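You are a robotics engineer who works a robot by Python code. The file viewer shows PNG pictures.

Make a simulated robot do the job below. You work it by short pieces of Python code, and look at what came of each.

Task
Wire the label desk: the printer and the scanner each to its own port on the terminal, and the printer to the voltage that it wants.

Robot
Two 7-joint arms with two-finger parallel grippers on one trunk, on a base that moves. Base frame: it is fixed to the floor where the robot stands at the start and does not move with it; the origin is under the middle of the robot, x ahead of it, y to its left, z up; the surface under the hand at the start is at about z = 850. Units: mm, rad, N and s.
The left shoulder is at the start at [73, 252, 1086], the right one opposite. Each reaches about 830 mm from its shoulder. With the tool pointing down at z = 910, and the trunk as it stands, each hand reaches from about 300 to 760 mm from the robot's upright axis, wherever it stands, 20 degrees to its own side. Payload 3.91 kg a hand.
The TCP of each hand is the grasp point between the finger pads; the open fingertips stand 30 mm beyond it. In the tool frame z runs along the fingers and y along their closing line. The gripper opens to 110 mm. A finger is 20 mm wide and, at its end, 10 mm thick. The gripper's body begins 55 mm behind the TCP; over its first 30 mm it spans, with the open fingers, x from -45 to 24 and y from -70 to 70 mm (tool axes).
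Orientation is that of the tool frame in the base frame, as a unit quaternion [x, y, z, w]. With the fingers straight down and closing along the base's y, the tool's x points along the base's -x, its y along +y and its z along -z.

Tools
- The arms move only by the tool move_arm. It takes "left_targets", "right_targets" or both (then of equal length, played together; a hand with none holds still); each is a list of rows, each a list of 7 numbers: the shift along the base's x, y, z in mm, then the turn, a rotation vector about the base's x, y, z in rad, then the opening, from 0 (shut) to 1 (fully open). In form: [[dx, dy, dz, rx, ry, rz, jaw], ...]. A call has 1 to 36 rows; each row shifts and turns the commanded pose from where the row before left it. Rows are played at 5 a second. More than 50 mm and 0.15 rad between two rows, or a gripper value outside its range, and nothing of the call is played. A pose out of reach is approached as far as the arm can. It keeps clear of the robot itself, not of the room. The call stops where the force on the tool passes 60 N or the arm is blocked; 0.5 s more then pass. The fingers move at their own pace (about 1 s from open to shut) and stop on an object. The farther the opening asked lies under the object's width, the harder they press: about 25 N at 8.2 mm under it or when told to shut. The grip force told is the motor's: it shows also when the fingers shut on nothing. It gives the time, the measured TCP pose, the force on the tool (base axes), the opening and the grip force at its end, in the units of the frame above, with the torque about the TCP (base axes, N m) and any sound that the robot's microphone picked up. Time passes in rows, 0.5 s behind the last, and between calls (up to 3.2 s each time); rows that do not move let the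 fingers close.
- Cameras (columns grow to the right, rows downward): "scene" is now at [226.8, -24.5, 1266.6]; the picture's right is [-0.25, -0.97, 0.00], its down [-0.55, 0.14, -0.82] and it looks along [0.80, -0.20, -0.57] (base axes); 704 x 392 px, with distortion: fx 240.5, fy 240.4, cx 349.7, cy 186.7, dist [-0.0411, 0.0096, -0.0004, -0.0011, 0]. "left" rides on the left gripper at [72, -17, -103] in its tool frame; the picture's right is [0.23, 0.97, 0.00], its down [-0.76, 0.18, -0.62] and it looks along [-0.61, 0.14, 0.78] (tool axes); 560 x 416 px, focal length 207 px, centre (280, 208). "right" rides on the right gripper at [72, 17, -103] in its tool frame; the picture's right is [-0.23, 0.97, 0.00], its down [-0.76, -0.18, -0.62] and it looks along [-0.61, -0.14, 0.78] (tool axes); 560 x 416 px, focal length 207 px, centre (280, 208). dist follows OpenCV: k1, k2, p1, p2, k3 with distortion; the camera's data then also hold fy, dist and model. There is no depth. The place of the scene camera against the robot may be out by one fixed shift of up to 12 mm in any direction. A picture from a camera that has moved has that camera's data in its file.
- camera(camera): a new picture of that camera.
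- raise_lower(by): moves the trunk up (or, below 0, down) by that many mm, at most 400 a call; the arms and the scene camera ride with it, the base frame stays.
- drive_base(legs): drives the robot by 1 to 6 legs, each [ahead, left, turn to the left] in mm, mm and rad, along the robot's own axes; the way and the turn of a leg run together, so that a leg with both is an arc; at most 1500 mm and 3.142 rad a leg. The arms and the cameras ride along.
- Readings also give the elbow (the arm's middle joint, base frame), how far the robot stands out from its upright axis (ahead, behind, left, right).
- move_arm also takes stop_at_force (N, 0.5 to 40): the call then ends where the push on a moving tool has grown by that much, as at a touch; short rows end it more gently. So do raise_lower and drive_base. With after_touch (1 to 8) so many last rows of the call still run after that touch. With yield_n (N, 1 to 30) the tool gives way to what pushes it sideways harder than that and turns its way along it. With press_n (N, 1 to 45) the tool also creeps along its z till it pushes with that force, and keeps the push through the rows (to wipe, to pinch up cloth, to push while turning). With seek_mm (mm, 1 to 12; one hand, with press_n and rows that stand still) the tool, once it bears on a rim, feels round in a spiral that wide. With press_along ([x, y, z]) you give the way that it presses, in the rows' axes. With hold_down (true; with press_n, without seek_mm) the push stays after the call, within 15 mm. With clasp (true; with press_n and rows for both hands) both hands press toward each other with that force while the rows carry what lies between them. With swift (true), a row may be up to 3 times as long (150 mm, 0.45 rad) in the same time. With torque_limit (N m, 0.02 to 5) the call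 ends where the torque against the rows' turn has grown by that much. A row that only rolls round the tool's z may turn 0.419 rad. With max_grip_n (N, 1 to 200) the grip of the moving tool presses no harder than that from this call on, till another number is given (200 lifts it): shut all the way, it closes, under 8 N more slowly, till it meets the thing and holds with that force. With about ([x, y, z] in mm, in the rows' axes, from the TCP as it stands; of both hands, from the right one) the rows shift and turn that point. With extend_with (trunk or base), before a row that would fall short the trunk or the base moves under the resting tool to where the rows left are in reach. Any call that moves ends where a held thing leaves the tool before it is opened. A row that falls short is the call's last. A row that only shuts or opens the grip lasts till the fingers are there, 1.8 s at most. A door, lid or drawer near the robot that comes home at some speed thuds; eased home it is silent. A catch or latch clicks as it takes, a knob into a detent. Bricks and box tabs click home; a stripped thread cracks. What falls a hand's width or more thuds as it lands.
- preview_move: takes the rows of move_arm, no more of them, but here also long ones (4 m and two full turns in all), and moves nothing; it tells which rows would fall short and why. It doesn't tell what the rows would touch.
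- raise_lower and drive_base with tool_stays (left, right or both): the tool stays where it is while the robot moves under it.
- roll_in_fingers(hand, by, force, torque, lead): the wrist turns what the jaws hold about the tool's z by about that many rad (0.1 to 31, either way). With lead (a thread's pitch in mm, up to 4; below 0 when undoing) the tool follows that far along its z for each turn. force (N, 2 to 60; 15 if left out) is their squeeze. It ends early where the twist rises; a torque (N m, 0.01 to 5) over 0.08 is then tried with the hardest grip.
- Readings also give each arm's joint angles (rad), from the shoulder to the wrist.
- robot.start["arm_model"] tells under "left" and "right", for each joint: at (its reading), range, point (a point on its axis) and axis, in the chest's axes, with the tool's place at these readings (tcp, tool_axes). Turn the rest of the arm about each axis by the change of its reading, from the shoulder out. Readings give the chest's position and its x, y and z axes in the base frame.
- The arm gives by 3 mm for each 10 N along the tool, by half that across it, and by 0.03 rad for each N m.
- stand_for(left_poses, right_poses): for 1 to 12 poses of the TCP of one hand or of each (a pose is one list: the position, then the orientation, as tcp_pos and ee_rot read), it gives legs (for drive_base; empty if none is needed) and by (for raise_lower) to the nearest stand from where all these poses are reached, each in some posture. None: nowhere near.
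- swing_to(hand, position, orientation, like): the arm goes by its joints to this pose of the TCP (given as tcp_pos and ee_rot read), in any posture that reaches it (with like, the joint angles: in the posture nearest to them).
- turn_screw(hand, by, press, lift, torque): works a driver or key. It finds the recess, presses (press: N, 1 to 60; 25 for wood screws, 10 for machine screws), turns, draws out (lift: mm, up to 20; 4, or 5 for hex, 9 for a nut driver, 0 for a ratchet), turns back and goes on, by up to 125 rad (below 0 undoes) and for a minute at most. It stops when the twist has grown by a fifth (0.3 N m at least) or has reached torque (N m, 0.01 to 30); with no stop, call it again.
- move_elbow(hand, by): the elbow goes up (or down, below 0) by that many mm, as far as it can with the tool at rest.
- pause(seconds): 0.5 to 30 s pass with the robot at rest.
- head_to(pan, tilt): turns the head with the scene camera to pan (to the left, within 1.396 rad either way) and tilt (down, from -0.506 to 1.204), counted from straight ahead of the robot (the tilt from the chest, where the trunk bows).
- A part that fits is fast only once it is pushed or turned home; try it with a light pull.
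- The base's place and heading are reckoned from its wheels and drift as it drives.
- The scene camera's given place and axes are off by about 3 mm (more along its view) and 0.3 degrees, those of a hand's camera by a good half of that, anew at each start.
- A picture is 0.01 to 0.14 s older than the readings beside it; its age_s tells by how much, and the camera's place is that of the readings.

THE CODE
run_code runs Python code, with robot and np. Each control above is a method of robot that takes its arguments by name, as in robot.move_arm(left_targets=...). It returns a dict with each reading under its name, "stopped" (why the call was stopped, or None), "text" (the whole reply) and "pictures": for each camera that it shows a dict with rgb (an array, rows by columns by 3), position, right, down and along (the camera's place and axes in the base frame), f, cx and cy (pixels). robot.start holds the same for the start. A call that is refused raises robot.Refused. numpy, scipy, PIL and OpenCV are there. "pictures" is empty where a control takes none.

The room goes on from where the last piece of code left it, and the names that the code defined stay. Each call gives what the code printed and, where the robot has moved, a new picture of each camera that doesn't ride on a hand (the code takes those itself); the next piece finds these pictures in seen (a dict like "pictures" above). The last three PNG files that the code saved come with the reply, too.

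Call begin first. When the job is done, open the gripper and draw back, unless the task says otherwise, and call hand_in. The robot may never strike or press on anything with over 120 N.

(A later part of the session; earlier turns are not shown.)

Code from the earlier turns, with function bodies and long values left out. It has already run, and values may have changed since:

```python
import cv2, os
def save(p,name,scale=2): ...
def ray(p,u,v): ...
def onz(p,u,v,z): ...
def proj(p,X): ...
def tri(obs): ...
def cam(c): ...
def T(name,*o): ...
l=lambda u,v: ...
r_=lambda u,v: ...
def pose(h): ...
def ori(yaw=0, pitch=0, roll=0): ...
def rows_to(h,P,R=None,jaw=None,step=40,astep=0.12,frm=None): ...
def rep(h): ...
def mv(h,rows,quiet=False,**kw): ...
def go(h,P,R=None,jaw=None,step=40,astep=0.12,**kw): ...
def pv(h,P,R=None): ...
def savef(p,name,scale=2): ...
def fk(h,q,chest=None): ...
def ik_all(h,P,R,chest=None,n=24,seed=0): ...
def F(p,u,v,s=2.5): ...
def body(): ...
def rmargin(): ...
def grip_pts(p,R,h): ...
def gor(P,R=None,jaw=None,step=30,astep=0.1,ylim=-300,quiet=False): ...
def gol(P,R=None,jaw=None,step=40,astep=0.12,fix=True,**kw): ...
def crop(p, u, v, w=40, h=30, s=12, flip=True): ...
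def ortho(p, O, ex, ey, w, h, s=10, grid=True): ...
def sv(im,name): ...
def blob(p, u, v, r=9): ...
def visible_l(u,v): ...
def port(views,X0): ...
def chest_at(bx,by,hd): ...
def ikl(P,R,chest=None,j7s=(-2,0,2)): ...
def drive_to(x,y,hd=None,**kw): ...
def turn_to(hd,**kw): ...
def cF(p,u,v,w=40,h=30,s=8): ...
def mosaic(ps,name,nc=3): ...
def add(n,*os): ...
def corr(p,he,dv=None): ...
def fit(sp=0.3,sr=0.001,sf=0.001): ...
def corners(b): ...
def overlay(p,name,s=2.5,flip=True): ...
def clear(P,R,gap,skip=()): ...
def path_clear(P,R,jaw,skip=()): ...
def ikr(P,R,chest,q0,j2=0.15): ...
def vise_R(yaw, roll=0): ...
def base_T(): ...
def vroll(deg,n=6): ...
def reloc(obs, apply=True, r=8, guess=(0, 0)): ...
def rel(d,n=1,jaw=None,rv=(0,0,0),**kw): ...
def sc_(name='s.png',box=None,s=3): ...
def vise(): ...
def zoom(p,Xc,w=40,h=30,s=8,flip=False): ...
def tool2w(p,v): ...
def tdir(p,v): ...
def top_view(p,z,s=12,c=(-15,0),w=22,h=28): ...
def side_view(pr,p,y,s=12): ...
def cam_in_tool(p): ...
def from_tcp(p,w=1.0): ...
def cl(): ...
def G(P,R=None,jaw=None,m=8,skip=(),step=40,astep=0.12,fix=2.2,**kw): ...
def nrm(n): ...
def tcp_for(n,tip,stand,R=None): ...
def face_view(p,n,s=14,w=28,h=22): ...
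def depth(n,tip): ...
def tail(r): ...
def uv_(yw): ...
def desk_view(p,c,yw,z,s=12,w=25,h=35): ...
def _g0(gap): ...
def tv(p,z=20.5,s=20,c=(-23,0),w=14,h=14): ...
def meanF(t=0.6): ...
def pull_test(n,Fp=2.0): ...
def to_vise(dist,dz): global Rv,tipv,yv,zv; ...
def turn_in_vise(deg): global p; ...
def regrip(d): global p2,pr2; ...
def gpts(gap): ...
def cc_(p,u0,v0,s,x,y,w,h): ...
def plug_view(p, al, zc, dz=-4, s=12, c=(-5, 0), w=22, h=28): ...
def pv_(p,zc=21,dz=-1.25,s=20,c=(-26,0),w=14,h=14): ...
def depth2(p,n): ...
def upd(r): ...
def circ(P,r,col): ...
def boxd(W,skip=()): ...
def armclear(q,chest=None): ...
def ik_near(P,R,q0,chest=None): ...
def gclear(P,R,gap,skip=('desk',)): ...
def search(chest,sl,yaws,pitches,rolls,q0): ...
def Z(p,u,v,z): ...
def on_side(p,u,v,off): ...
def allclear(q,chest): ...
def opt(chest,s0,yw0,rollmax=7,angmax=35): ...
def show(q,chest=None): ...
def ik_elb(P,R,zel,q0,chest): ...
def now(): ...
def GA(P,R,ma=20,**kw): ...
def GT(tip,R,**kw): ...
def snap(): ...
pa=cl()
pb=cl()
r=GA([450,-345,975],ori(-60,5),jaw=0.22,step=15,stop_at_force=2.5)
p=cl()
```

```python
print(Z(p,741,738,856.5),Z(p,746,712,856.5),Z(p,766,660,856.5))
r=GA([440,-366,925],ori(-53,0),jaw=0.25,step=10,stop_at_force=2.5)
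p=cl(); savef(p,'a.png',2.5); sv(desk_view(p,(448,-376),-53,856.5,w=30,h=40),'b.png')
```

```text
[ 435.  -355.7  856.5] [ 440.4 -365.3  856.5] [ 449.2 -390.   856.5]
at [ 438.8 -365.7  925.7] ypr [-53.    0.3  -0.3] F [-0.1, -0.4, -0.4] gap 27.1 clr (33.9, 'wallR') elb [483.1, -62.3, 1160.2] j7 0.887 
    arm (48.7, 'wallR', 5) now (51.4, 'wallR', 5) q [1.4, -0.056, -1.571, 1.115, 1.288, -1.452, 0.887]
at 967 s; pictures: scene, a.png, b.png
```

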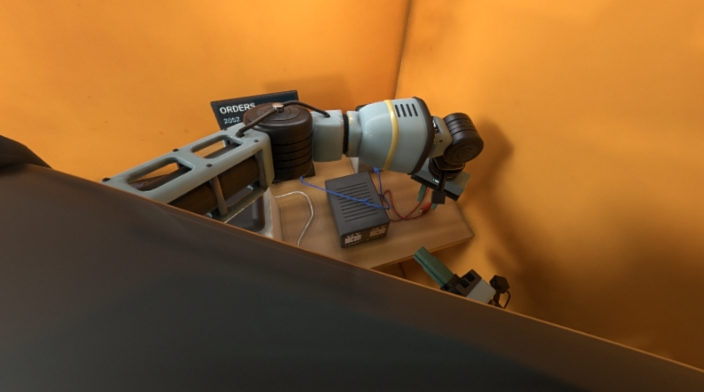

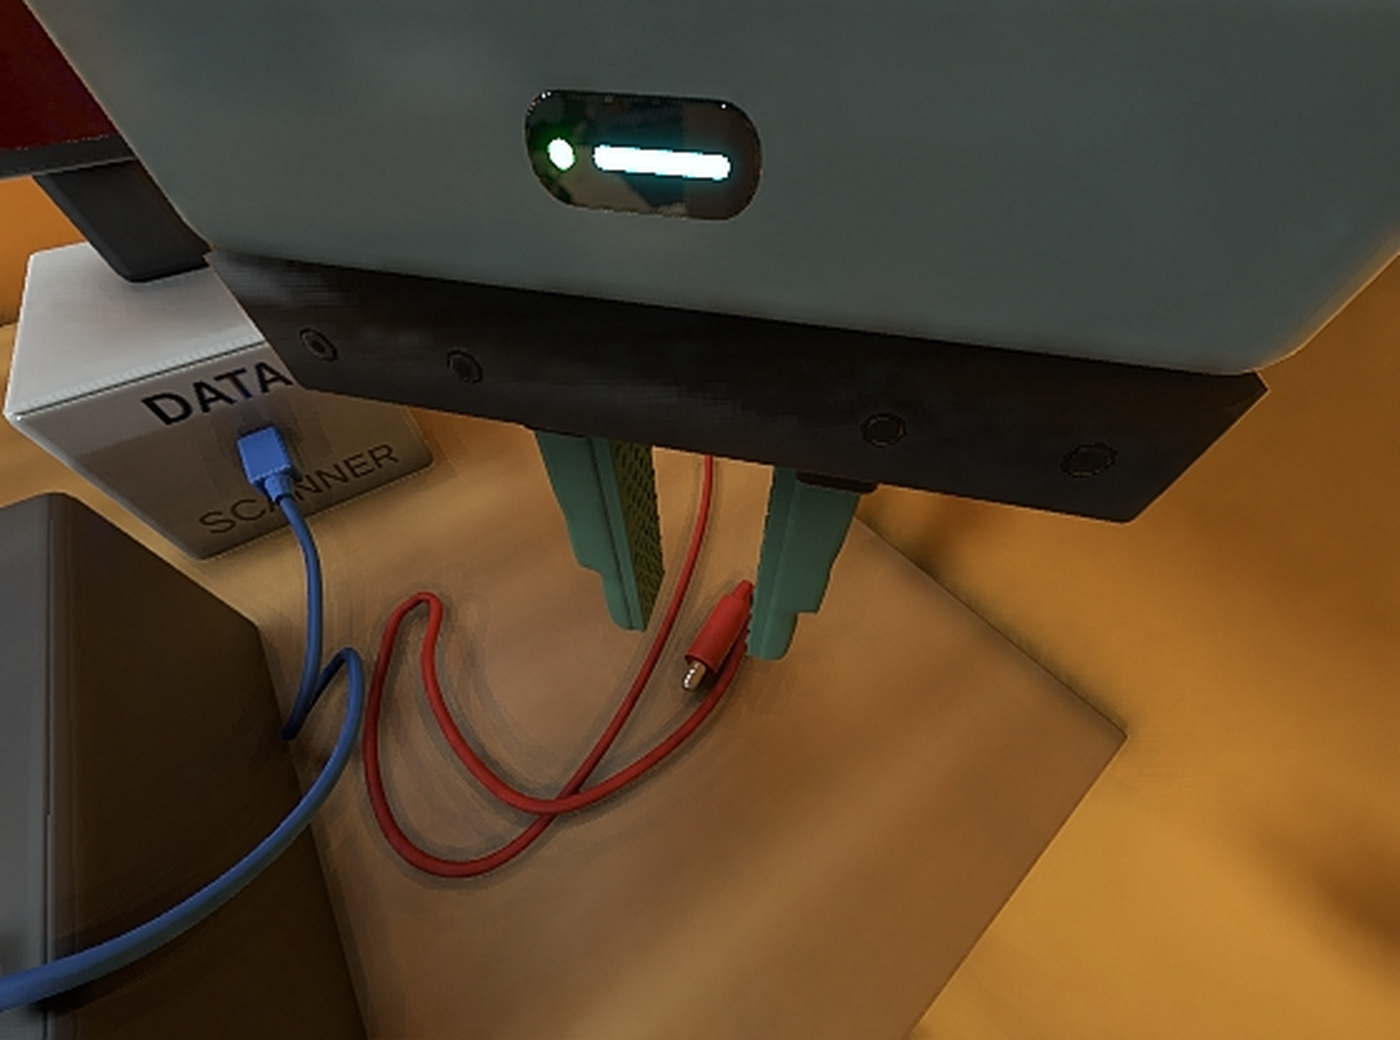

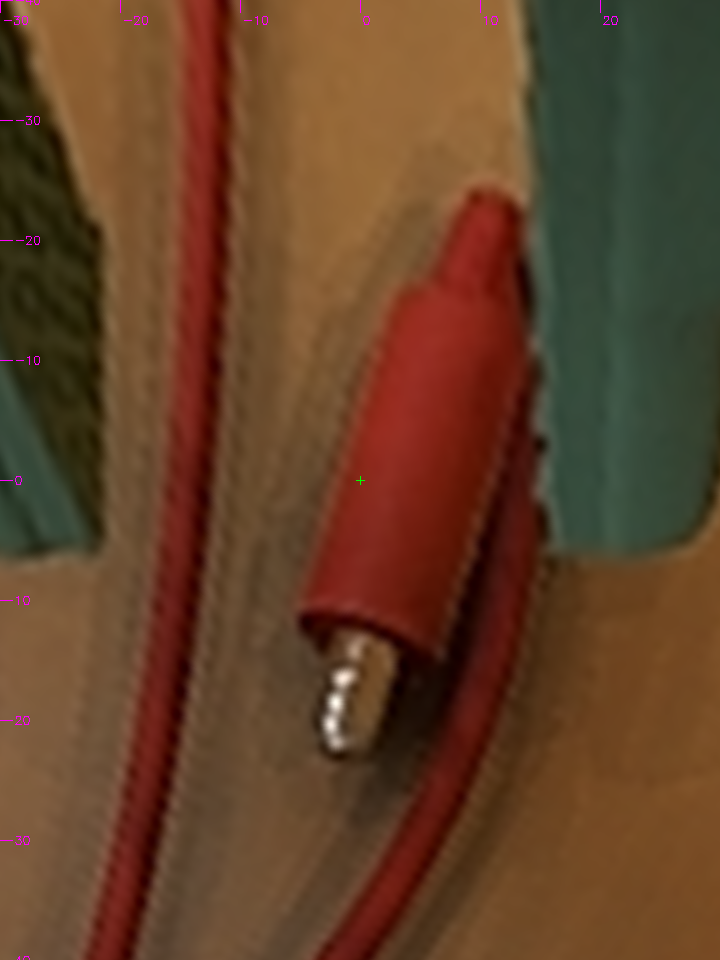

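```python
c=np.array([444,-379.]); yw=-69.8
r=GA([*c,900],ori(yw,2),jaw=0.17,step=8,stop_at_force=2.5)
p=cl(); a=desk_view(p,c,yw,856.5,w=25,h=35)
r=rel([0,0,-13],7,stop_at_force=2)
p=cl(); sv(np.hstack([a,desk_view(p,c,yw,856.5,w=25,h=35)]),'a.png'); print(p['tcp'])
```

```text
at [ 443.9 -378.8  901.2] ypr [-69.8   1.8   0.4] F [0.2, -0.1, -0.4] gap 19.3 clr (19.4, 'desk') elb [470.8, -73.3, 1151.9] j7 0.543 
    arm (43.1, 'wallR', 5) now (42.7, 'wallR', 5) q [1.372, -0.11, -1.599, 0.993, 1.265, -1.377, 0.543]
left p [ 443.3 -379.1  886.5] z [0.018, -0.027, -0.999] y [0.937, 0.348, 0.007] F [0.8, 0.2, -0.2] T [0.0, 0.03, 0.05] gap 19.3 gf 0.1 stop None
(array([ 443.04, -379.22,  887.17]), Rotation.from_matrix(array([[-0.35,  0.94,  0.02],
                            [ 0.94,  0.35, -0.03],
                            [-0.03,  0.01, -1.  ]])))
at 971 s; pictures: scene, a.png
```

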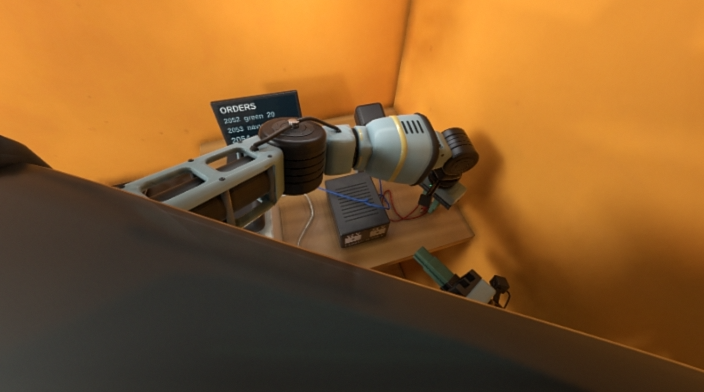

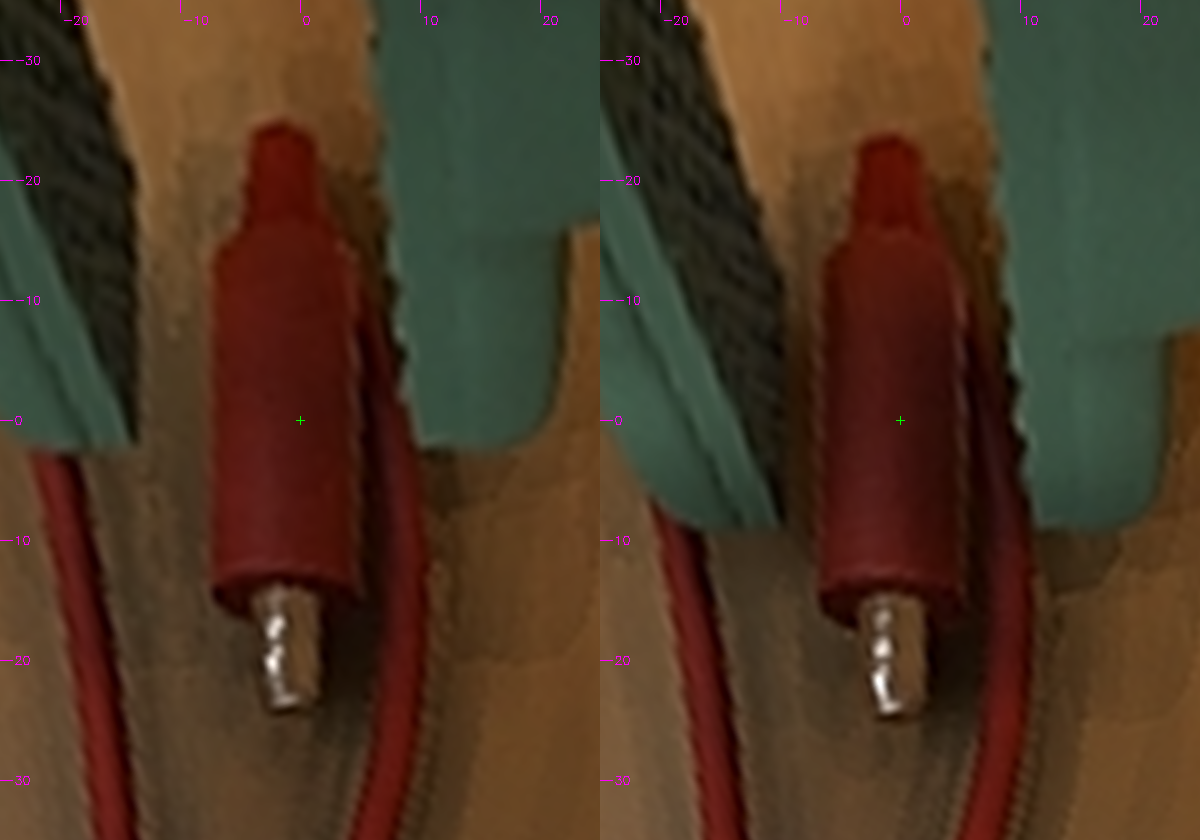

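```python
ax,lf=uv_(yw)
r=rel(np.array([0,0,-2.6])+lf*0.8,6,stop_at_force=2)
rel([0,0,0],2,jaw=0.0)
p=cl(); a=top_view(p,28,c=(0,0),w=25,h=35)
r=rel([0,0,35],7,stop_at_force=2.5)
p=cl(); sv(np.hstack([a,top_view(p,28,c=(0,0),w=25,h=35)]),'a.png'); savef(p,'b.png',2)
```

```text
left p [ 444.2 -380.6  884.4] z [0.018, -0.027, -0.999] y [0.937, 0.348, 0.007] F [0.3, 1.1, 0.3] T [-0.03, 0.0, -0.04] gap 19.3 gf 0.0 stop None
left p [ 444.2 -380.7  884.4] z [0.018, -0.027, -0.999] y [0.937, 0.348, 0.007] F [0.5, 0.0, -0.2] T [-0.01, -0.02, 0.0] gap 11.4 gf 24.9 stop None
left p [ 445.1 -378.6  920. ] z [0.018, -0.027, -0.999] y [0.937, 0.348, 0.007] F [0.2, 0.3, -0.1] T [-0.03, -0.02, -0.02] gap 11.4 gf 25.0 stop None
at 976 s; pictures: scene, a.png, b.png
```

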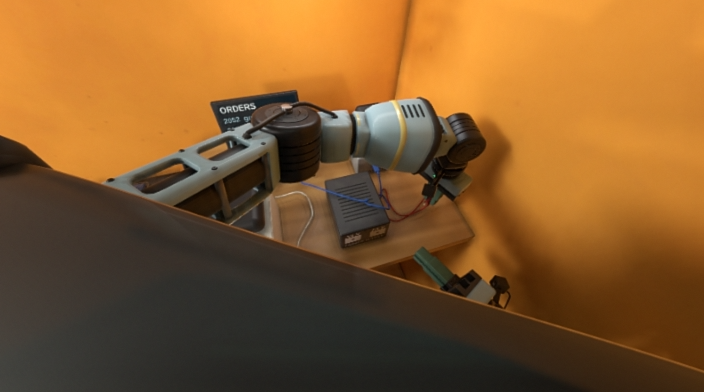

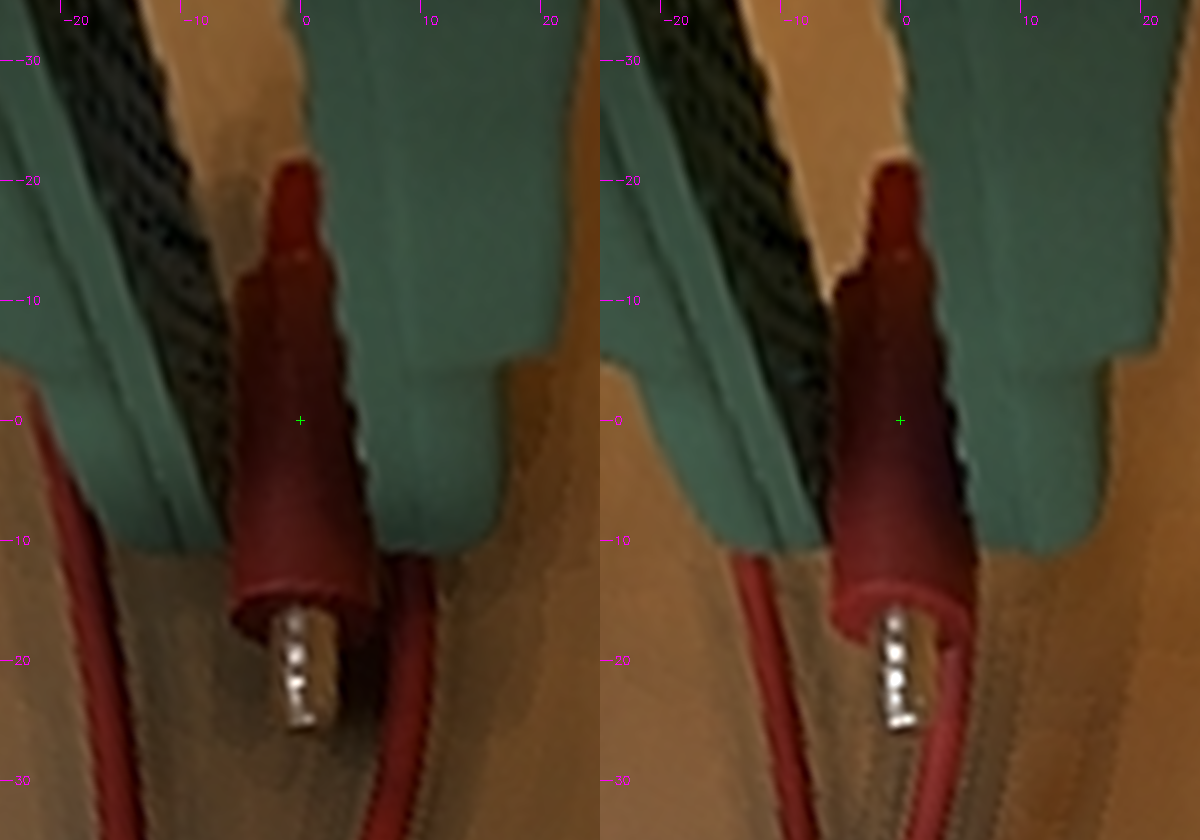

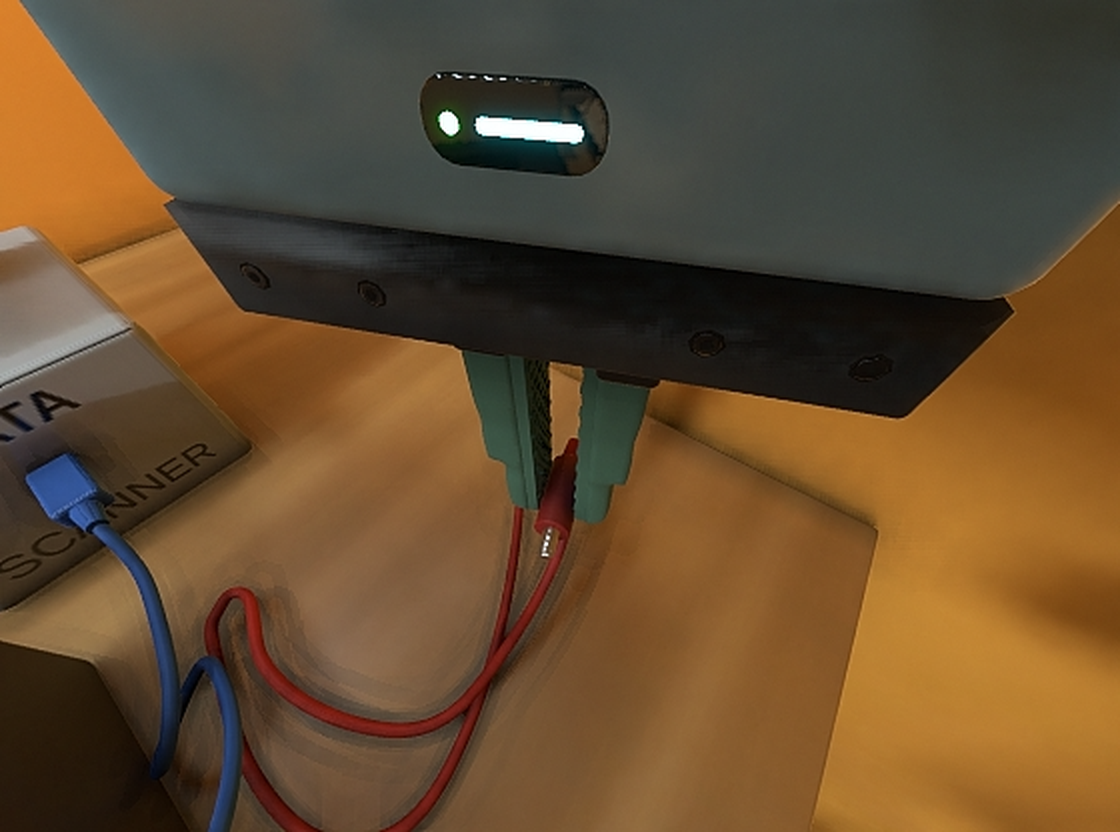

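```python
r=GA([420,-345,925],ori(-130,0),step=8,astep=0.07,stop_at_force=2.5)
if not r['stopped']: r=GA([402,-348,910],ori(-203,0),step=8,astep=0.07,stop_at_force=2.5)
if not r['stopped']: r=GA([402,-348,892],ori(-203,0),step=5,stop_at_force=2.5)
p=cl(); savef(p,'a.png',2); sc_(box=(300,100,500,290),s=4)
```

```text
at [ 419.2 -343.7  924.3] ypr [-130.3    0.3   -0.1] F [0.0, 0.0, 0.2] gap 11.4 clr (26.7, 'wallR') elb [492.5, -50.6, 1169.5] j7 -0.353 
    arm (47.0, 'wallR', 5) now (67.0, 'wallR', 5) q [1.435, -0.009, -1.655, 1.258, 1.344, -1.414, -0.353]
at [ 402.1 -347.7  910.4] ypr [156.9   0.1   0.1] F [1.1, -0.2, -0.1] gap 11.4 clr (29.7, 'desk') elb [488.8, -59.9, 1173.7] j7 -1.585 
    arm (61.9, 'wallR', 5) now (62.5, 'wallR', 5) q [1.454, -0.047, -1.737, 1.248, 1.384, -1.347, -1.585]
at [ 401.5 -349.6  891. ] ypr [157.   -0.    0.1] F [-0.5, 0.5, -0.2] gap 11.4 clr (11.7, 'desk') elb [482.7, -63.3, 1167.4] j7 -1.597 
    arm (62.2, 'wallR', 5) now (61.3, 'wallR', 5) q [1.436, -0.066, -1.775, 1.204, 1.386, -1.306, -1.597]
at 986 s; pictures: scene, a.png, s.png
```

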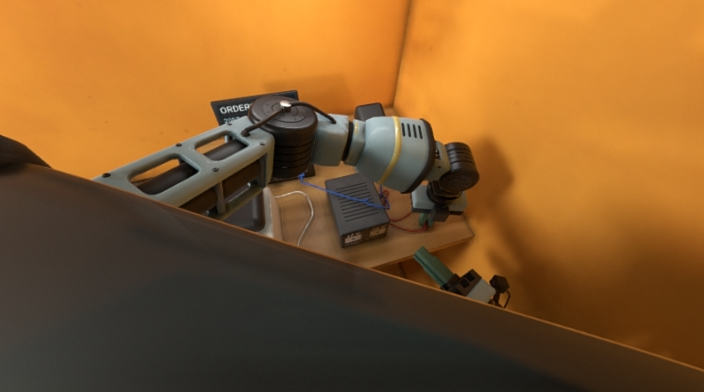

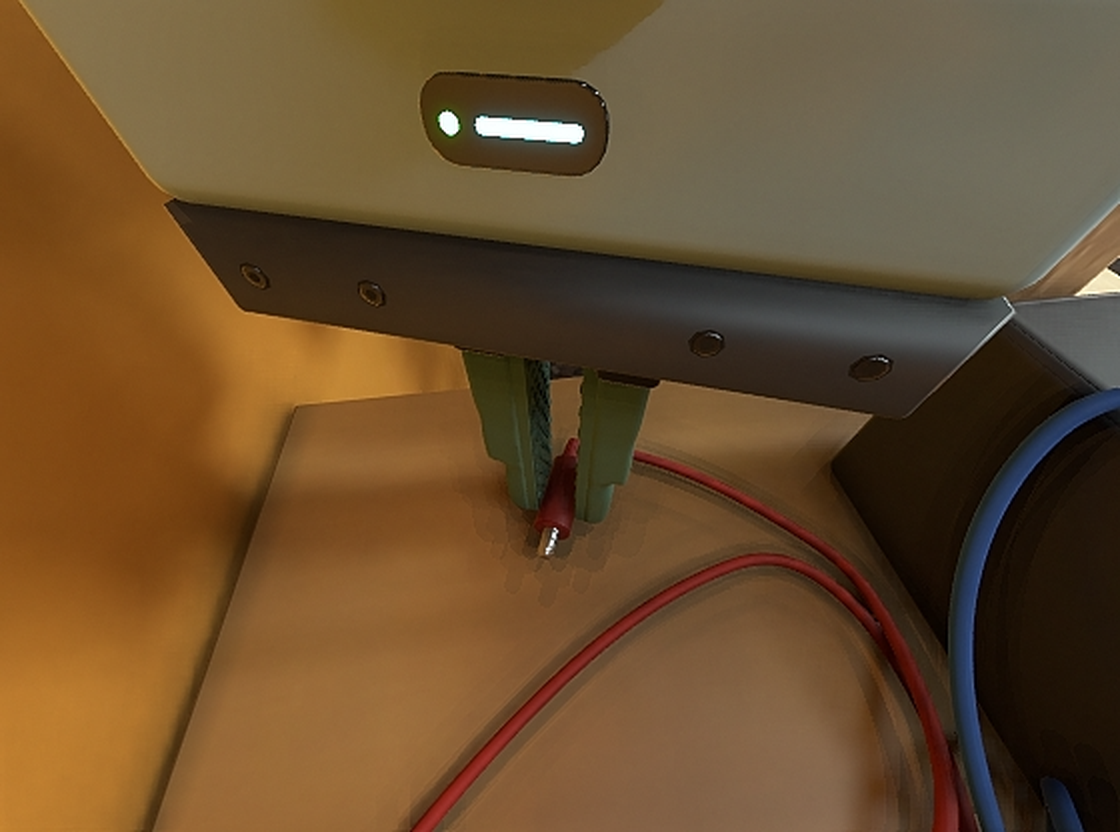

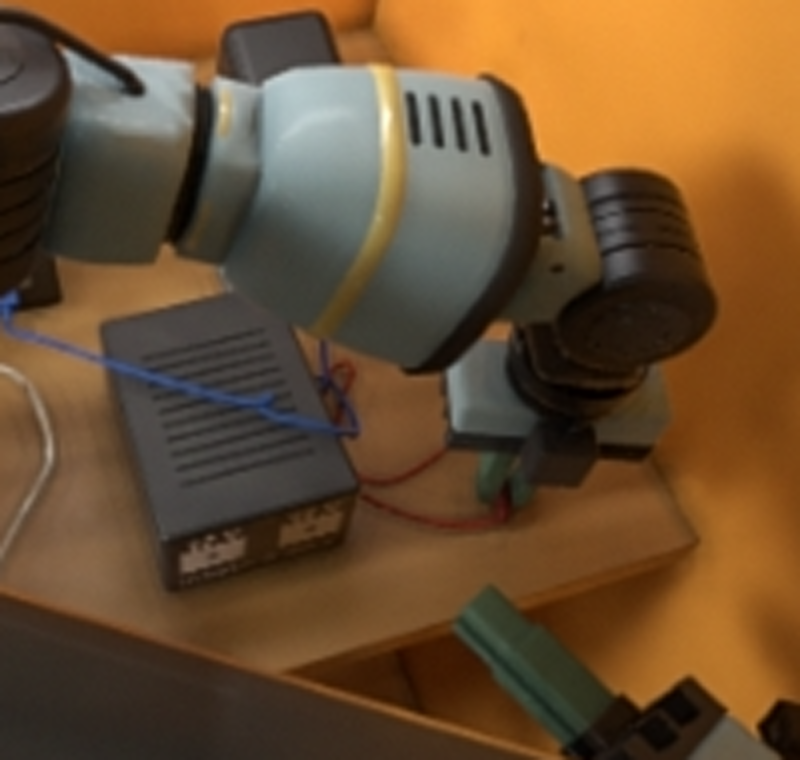

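```python
r=rel([0,0,-9],14,stop_at_force=2)
rel([0,0,0],2,jaw=0.14); rel([0,0,0],2,jaw=0.2)
r=rel([0,0,35],7,stop_at_force=2)
pa=cl()
r=GA([402,-340,935],ori(-110,0),step=15,astep=0.12,stop_at_force=2.5)
r=GA([395,-345,925],ori(-25,0),jaw=0.25,step=15,astep=0.12,stop_at_force=2.5)
p=cl(); savef(p,'a.png',2); sv(desk_view(p,(402,-349),-23,856.5,w=30,h=40),'b.png')
```

```text
left p [ 400.7 -349.8  885.9] z [-0.0, -0.002, -1.0] y [-0.39, -0.921, 0.002] F [0.2, -0.4, 1.3] T [-0.01, -0.02, -0.01] gap 11.4 gf 24.8 stop stopped in row 12 (left hand): the force on the tool changed by as much as was asked; the commanded pose now lies on the row's line, as far along as the tool got
left p [ 400.6 -349.6  885.8] z [0.004, -0.001, -1.0] y [-0.388, -0.922, -0.001] F [0.3, -0.2, -0.9] T [-0.02, -0.01, 0.0] gap 15.2 gf 0.2 stop None
left p [ 400.5 -349.6  885.8] z [0.004, -0.001, -1.0] y [-0.388, -0.922, -0.001] F [0.3, -0.6, 0.0] T [0.02, -0.01, 0.02] gap 22.0 gf 0.0 stop None
left p [ 403.1 -350.2  919.6] z [0.004, -0.001, -1.0] y [-0.388, -0.922, -0.001] F [0.4, 0.1, 0.6] T [-0.01, -0.01, -0.03] gap 22.0 gf 0.1 stop None
at [ 401.1 -340.2  934.7] ypr [-110.1    0.2   -0.1] F [-0.1, -0.4, 0.9] gap 22.0 clr (39.5, 'desk') elb [498.0, -51.2, 1173.3] j7 0.066 
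    arm (61.6, 'wallR', 5) now (70.3, 'wallR', 5) q [1.45, -0.003, -1.653, 1.335, 1.347, -1.433, 0.066]
at [ 393.7 -344.5  925.5] ypr [-24.7   0.   -0.1] F [0.2, 0.3, -0.2] gap 27.4 clr (44.7, 'desk') elb [488.1, -52.4, 1146.3] j7 1.534 
    arm (51.6, 'lid', 0) now (65.1, 'wallR', 5) q [1.358, -0.028, -1.557, 1.307, 1.23, -1.503, 1.534]
at 1000 s; pictures: scene, a.png, b.png
```

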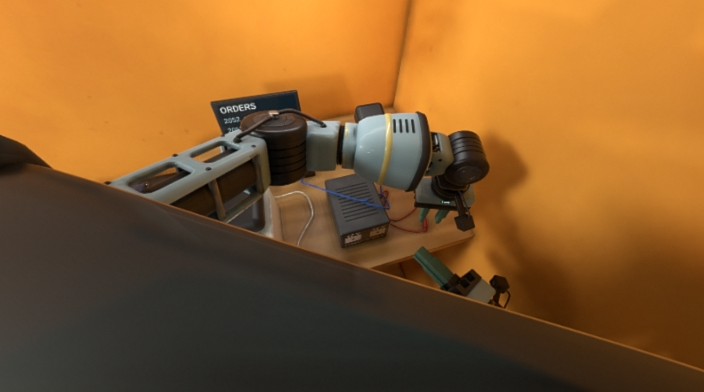

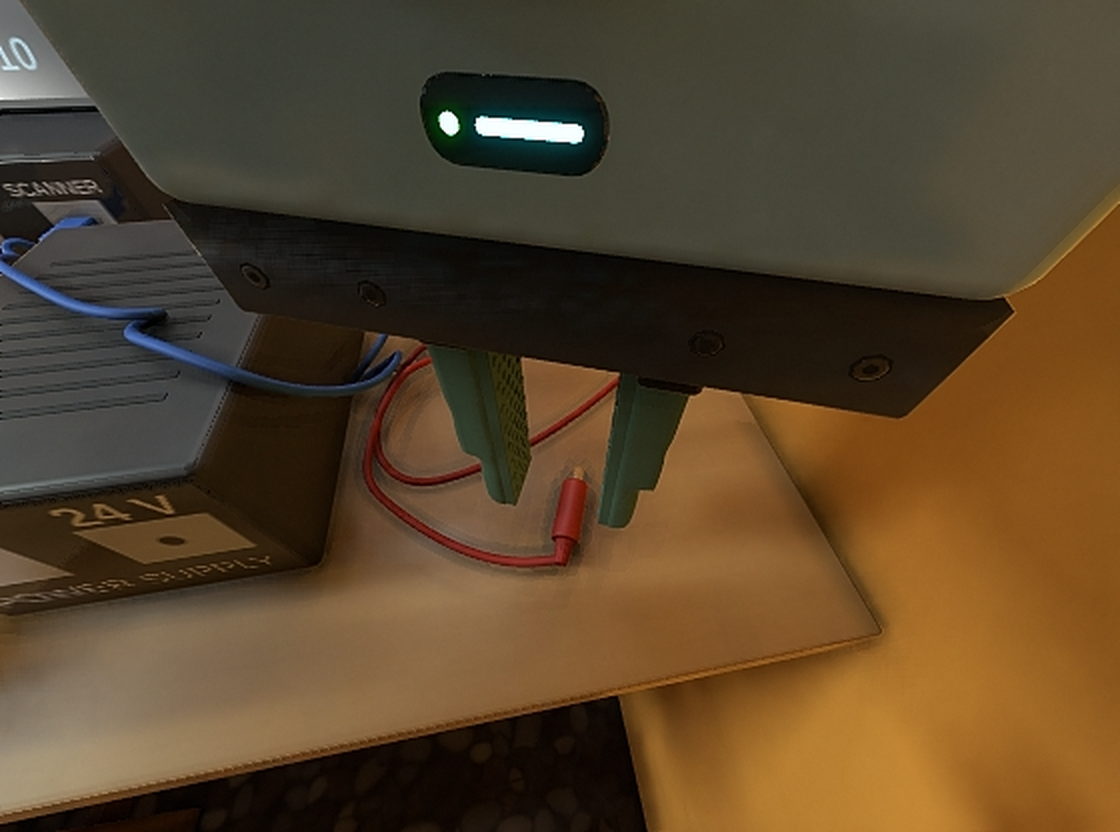

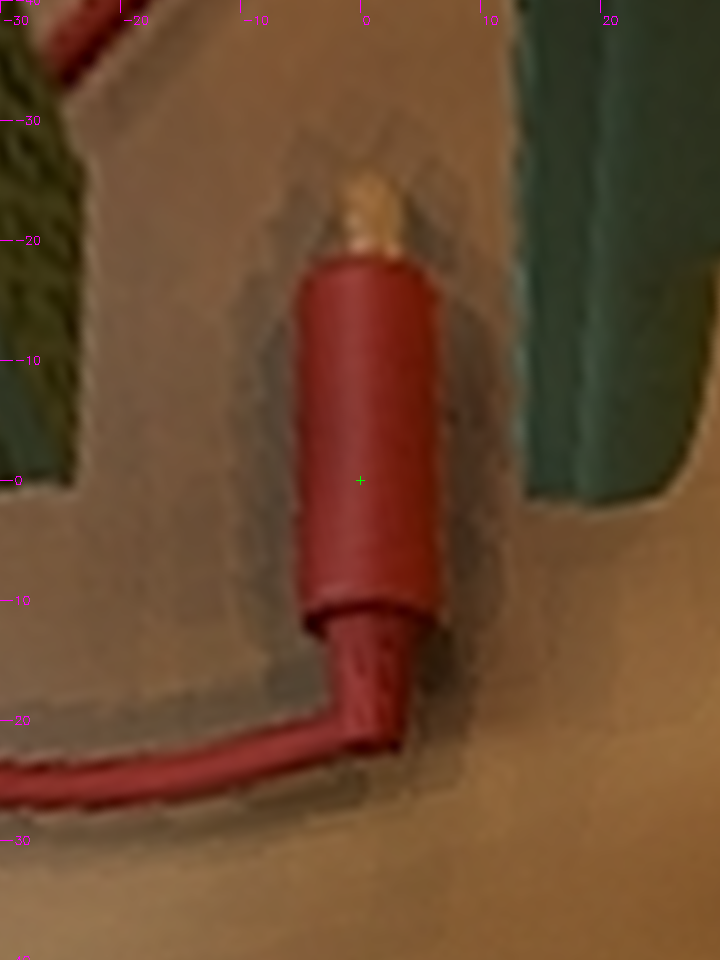

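```python
yw=-23; ax,lf=uv_(yw); c=np.array([402,-349,0])-ax*3.3-lf*0.7
r=GA([c[0],c[1],895],ori(yw,0),jaw=0.2,step=8,stop_at_force=2.5)
r=rel([0,0,-11],6,stop_at_force=2)
if not r['stopped']: r=rel([0,0,-5],10,stop_at_force=2)
p=cl(); a=top_view(p,24,c=(-8,0),w=22,h=32); print(meanF())
sv(a,'a.png')
```

```text
at [ 399.1 -350.1  895.6] ypr [-22.8  -0.1  -0.1] F [-0.2, -1.3, -0.7] gap 22.4 clr (14.7, 'desk') elb [475.9, -55.1, 1131.2] j7 1.518 
    arm (62.3, 'wallR', 5) now (61.8, 'wallR', 5) q [1.311, -0.052, -1.573, 1.22, 1.199, -1.456, 1.518]
left p [ 397.8 -349.4  886.5] z [-0.002, -0.002, -1.0] y [0.388, 0.922, -0.002] F [0.7, 0.0, -0.8] T [0.0, -0.04, -0.02] gap 22.4 gf 0.0 stop None
left p [ 398.  -349.9  879.8] z [-0.002, -0.002, -1.0] y [0.388, 0.922, -0.002] F [0.5, 0.4, 0.9] T [-0.01, 0.0, 0.04] gap 22.4 gf 0.0 stop None
[ 0.8  0.  -0.3]
at 1006 s; pictures: scene, a.png
```

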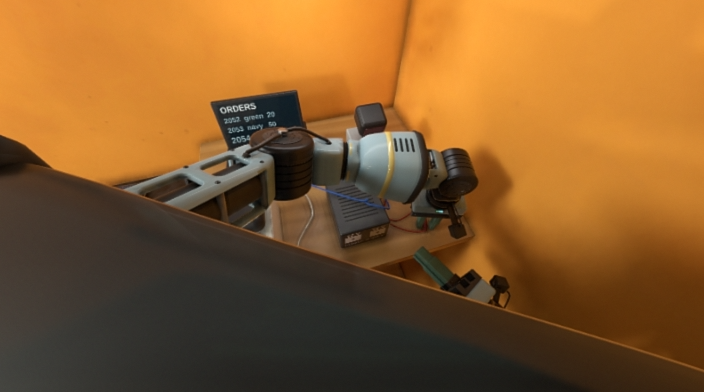

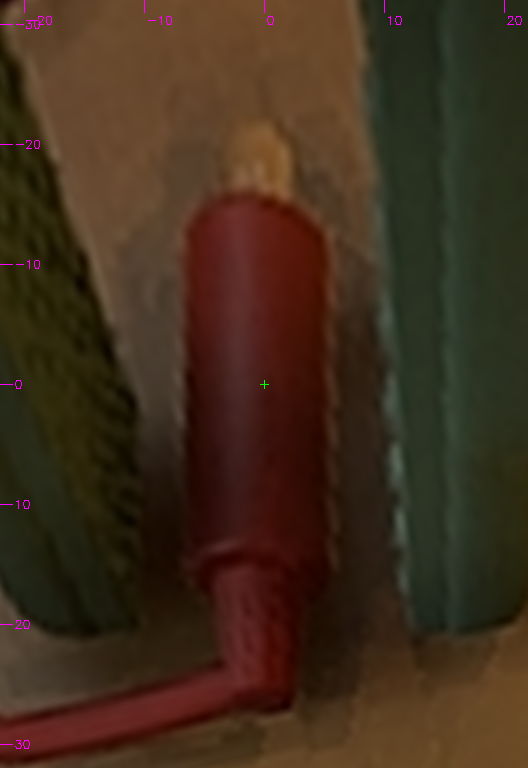

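```python
rel(np.array([0,0,0.6])+lf*0.5,2); rel([0,0,0],2,jaw=0.0)
p=cl(); z0=p['tcp'][0][2]; a=top_view(p,24.5,c=(-8,0),w=22,h=32); print('tcp z at grip',z0)
r=rel([0,0,40],8,stop_at_force=2.5)
r=GA([375,-275,950],ori(-40,0),step=10,stop_at_force=2.5)
p=cl(); pr=cam('right'); sv(np.hstack([a,top_view(p,24.5,c=(-8,0),w=22,h=32),ortho(pr,tool2w(p,[-15,0,24]),tdir(p,[-1,0,0]),tdir(p,[0,0,1]),28,32,12)]),'a.png'); savef(p,'b.png',2)
```

```text
left p [ 398.  -349.8  879.9] z [-0.002, -0.002, -1.0] y [0.386, 0.922, -0.002] F [-0.4, 0.4, 0.1] T [0.0, 0.01, 0.03] gap 22.4 gf 0.1 stop None
left p [ 399.2 -349.1  879.9] z [-0.002, -0.002, -1.0] y [0.386, 0.922, -0.002] F [0.4, -0.5, 0.2] T [0.01, -0.01, -0.03] gap 11.2 gf 24.8 stop None
tcp z at grip 879.6284490536257
left p [ 399.2 -348.8  919.7] z [-0.002, -0.002, -1.0] y [0.386, 0.922, -0.002] F [-0.4, -0.3, -0.3] T [0.01, 0.03, 0.0] gap 11.2 gf 24.7 stop None
at [ 373.3 -275.6  950. ] ypr [-40.1   0.3   0.1] F [-0.5, 0.5, 0.5] gap 11.2 clr (23.6, 'ps') elb [523.3, -5.0, 1151.2] j7 1.468 
    arm (75.2, 'wallR', 5) now (89.3, 'lid', 0) q [1.372, 0.148, -1.566, 1.691, 1.241, -1.571, 1.468]
at 1014 s; pictures: scene, a.png, b.png
```

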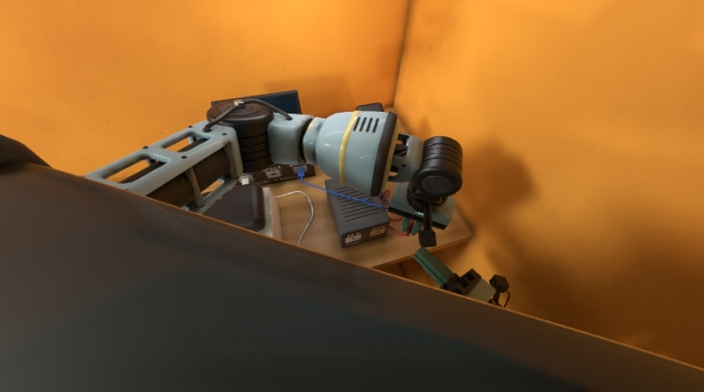

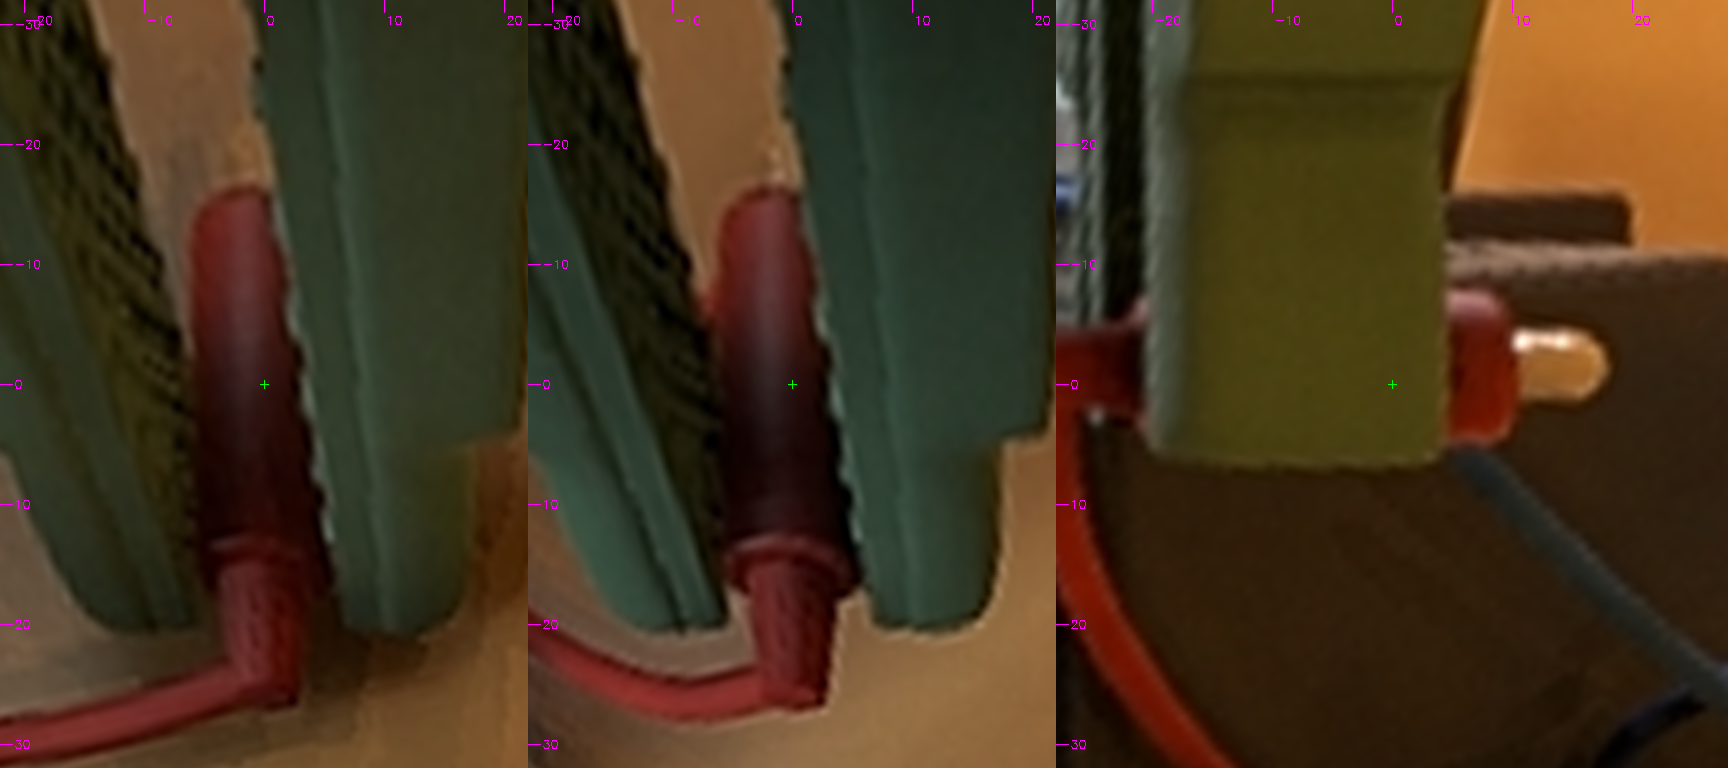

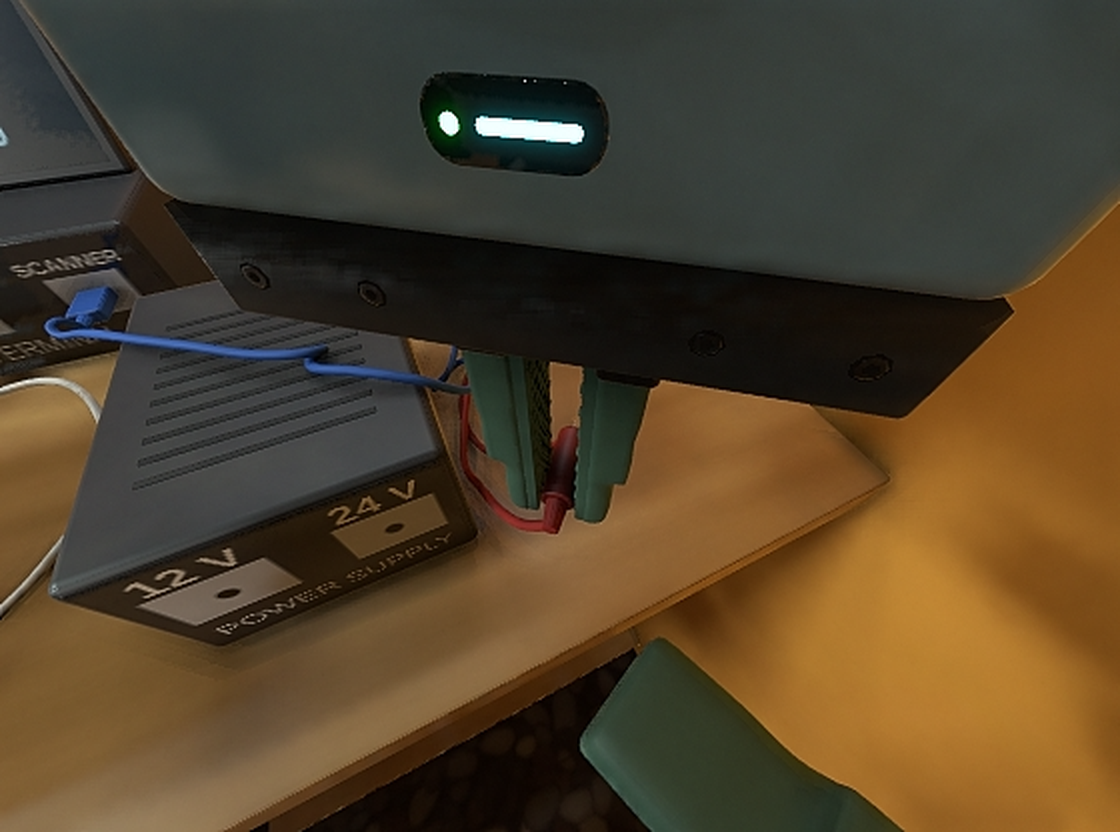

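```python
TIP=np.array([-30.5,0,23.3]); V=[p]
r=GA([352,-232,945],ori(-8,0),step=10,stop_at_force=2.5); V.append(cl())
r=GA([350,-190,935],ori(-3,0),step=10,stop_at_force=2.5); V.append(cl())
g={'24':np.array([403,-216,895.4]),'12':np.array([405.5,-160,895.4])}
for i,v in enumerate(V[1:]): savef(v,'ab'[i]+'.png',2)
for k in g: print(k,[np.round((np.array([559,415])-proj(v,g[k]))*2) for v in V])
```

```text
at [ 350.9 -233.5  945.5] ypr [-8.1 -0.   0.1] F [0.3, 0.4, -0.7] gap 11.2 clr (19.9, 'ps') elb [525.9, 22.5, 1125.9] j7 2.124 
    arm (61.7, 'lid', 0) now (62.5, 'lid', 0) q [1.288, 0.222, -1.538, 1.885, 1.171, -1.639, 2.124]
at [ 348.9 -189.2  933.8] ypr [-3.4  0.1 -0.1] F [-0.1, -0.7, -0.9] gap 11.2 clr (40.6, 'ps') elb [539.6, 51.6, 1118.9] j7 2.26 
    arm (52.1, 'lid', 0) now (55.1, 'lid', 0) q [1.257, 0.325, -1.567, 2.035, 1.127, -1.632, 2.26]
24 [array([399., 521.]), array([536., 410.]), array([639., 401.])]
12 [array([246., 579.]), array([424., 398.]), array([519., 381.])]
at 1021 s; pictures: scene, a.png, b.png
```

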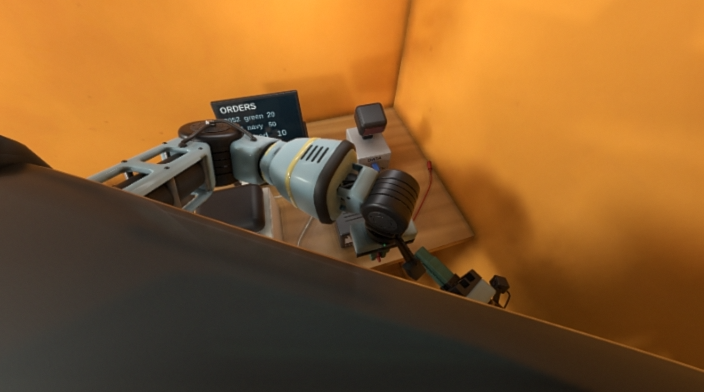

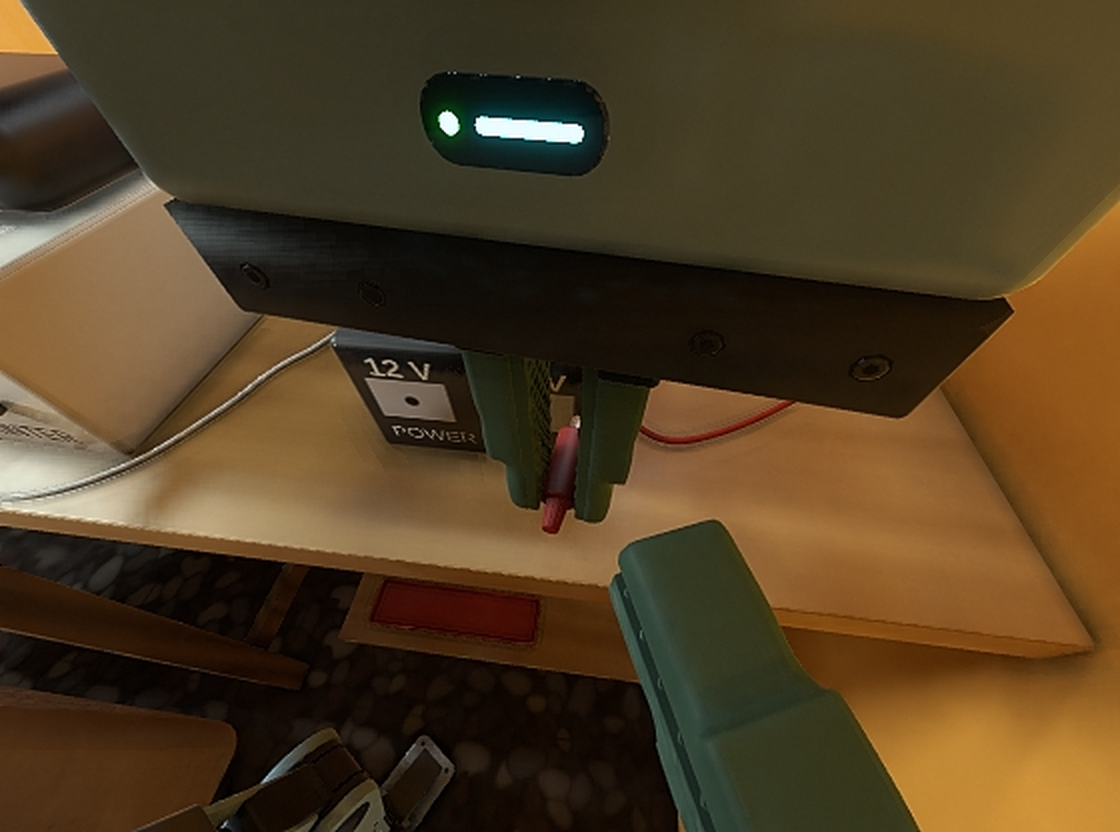

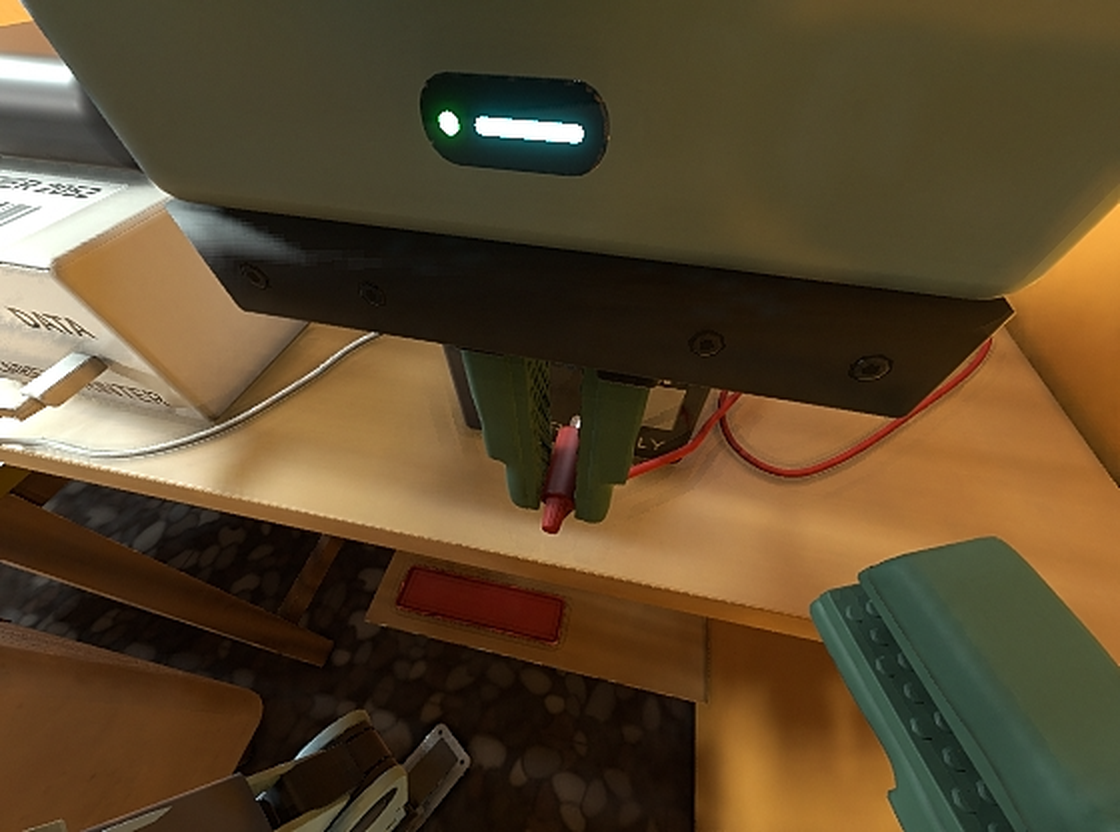

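```python
r=GA([350,-165,945],ori(-3,3),step=10,stop_at_force=2.5); V.append(cl())
r=GA([356,-238,948],ori(-32,3),step=10,stop_at_force=2.5); V.append(cl())
g={'24':np.array([402,-214,895.4]),'12':np.array([404.5,-155,895.4])}
use={'24':[0,3,4],'12':[0,1,4]}; tiles=[]
for k in g:
    O=[]
    for i in use[k]:
        _,a,b=blob(V[i],*proj(V[i],g[k]),6); O.append((V[i],a,b)); t=crop(V[i],a,b,14,12,8); cv2.drawMarker(t,(112,96),(0,255,0),0,8); tiles.append(t)
    X,e=tri(O); print(k,X,e,[onz(*o,895.4).round(1).tolist() for o in O])
sv(np.hstack(tiles),'a.png')
```

```text
at [ 349.6 -165.3  943.8] ypr [-3.3  3.1  0.3] F [1.2, 0.0, 0.4] gap 11.2 clr (43.3, 'ps') elb [543.0, 64.5, 1122.1] j7 2.327 
    arm (56.0, 'lid', 0) now (59.0, 'lid', 0) q [1.267, 0.361, -1.583, 2.138, 1.103, -1.691, 2.327]
at [ 355.8 -238.2  948. ] ypr [-31.8   3.   -0.1] F [0.1, 0.4, -0.5] gap 11.2 clr (28.4, 'ps') elb [535.4, 14.9, 1147.3] j7 1.749 
    arm (64.3, 'lid', 0) now (83.0, 'lid', 0) q [1.358, 0.213, -1.606, 1.89, 1.168, -1.583, 1.749]
24 [ 399.6  -213.72  898.55] [[0.3, 0.2], [-0.1, -0.4], [0.1, 0.2]] [[401.2, -213.3, 895.4], [402.8, -214.4, 895.4], [401.9, -213.8, 895.4]]
12 [ 401.97 -155.13  897.49] [[-0.3, 0.2], [0.4, 0.1], [-0.2, -0.1]] [[403.1, -153.8, 895.4], [403.5, -154.4, 895.4], [403.8, -154.1, 895.4]]
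at 1027 s; pictures: scene, a.png
```

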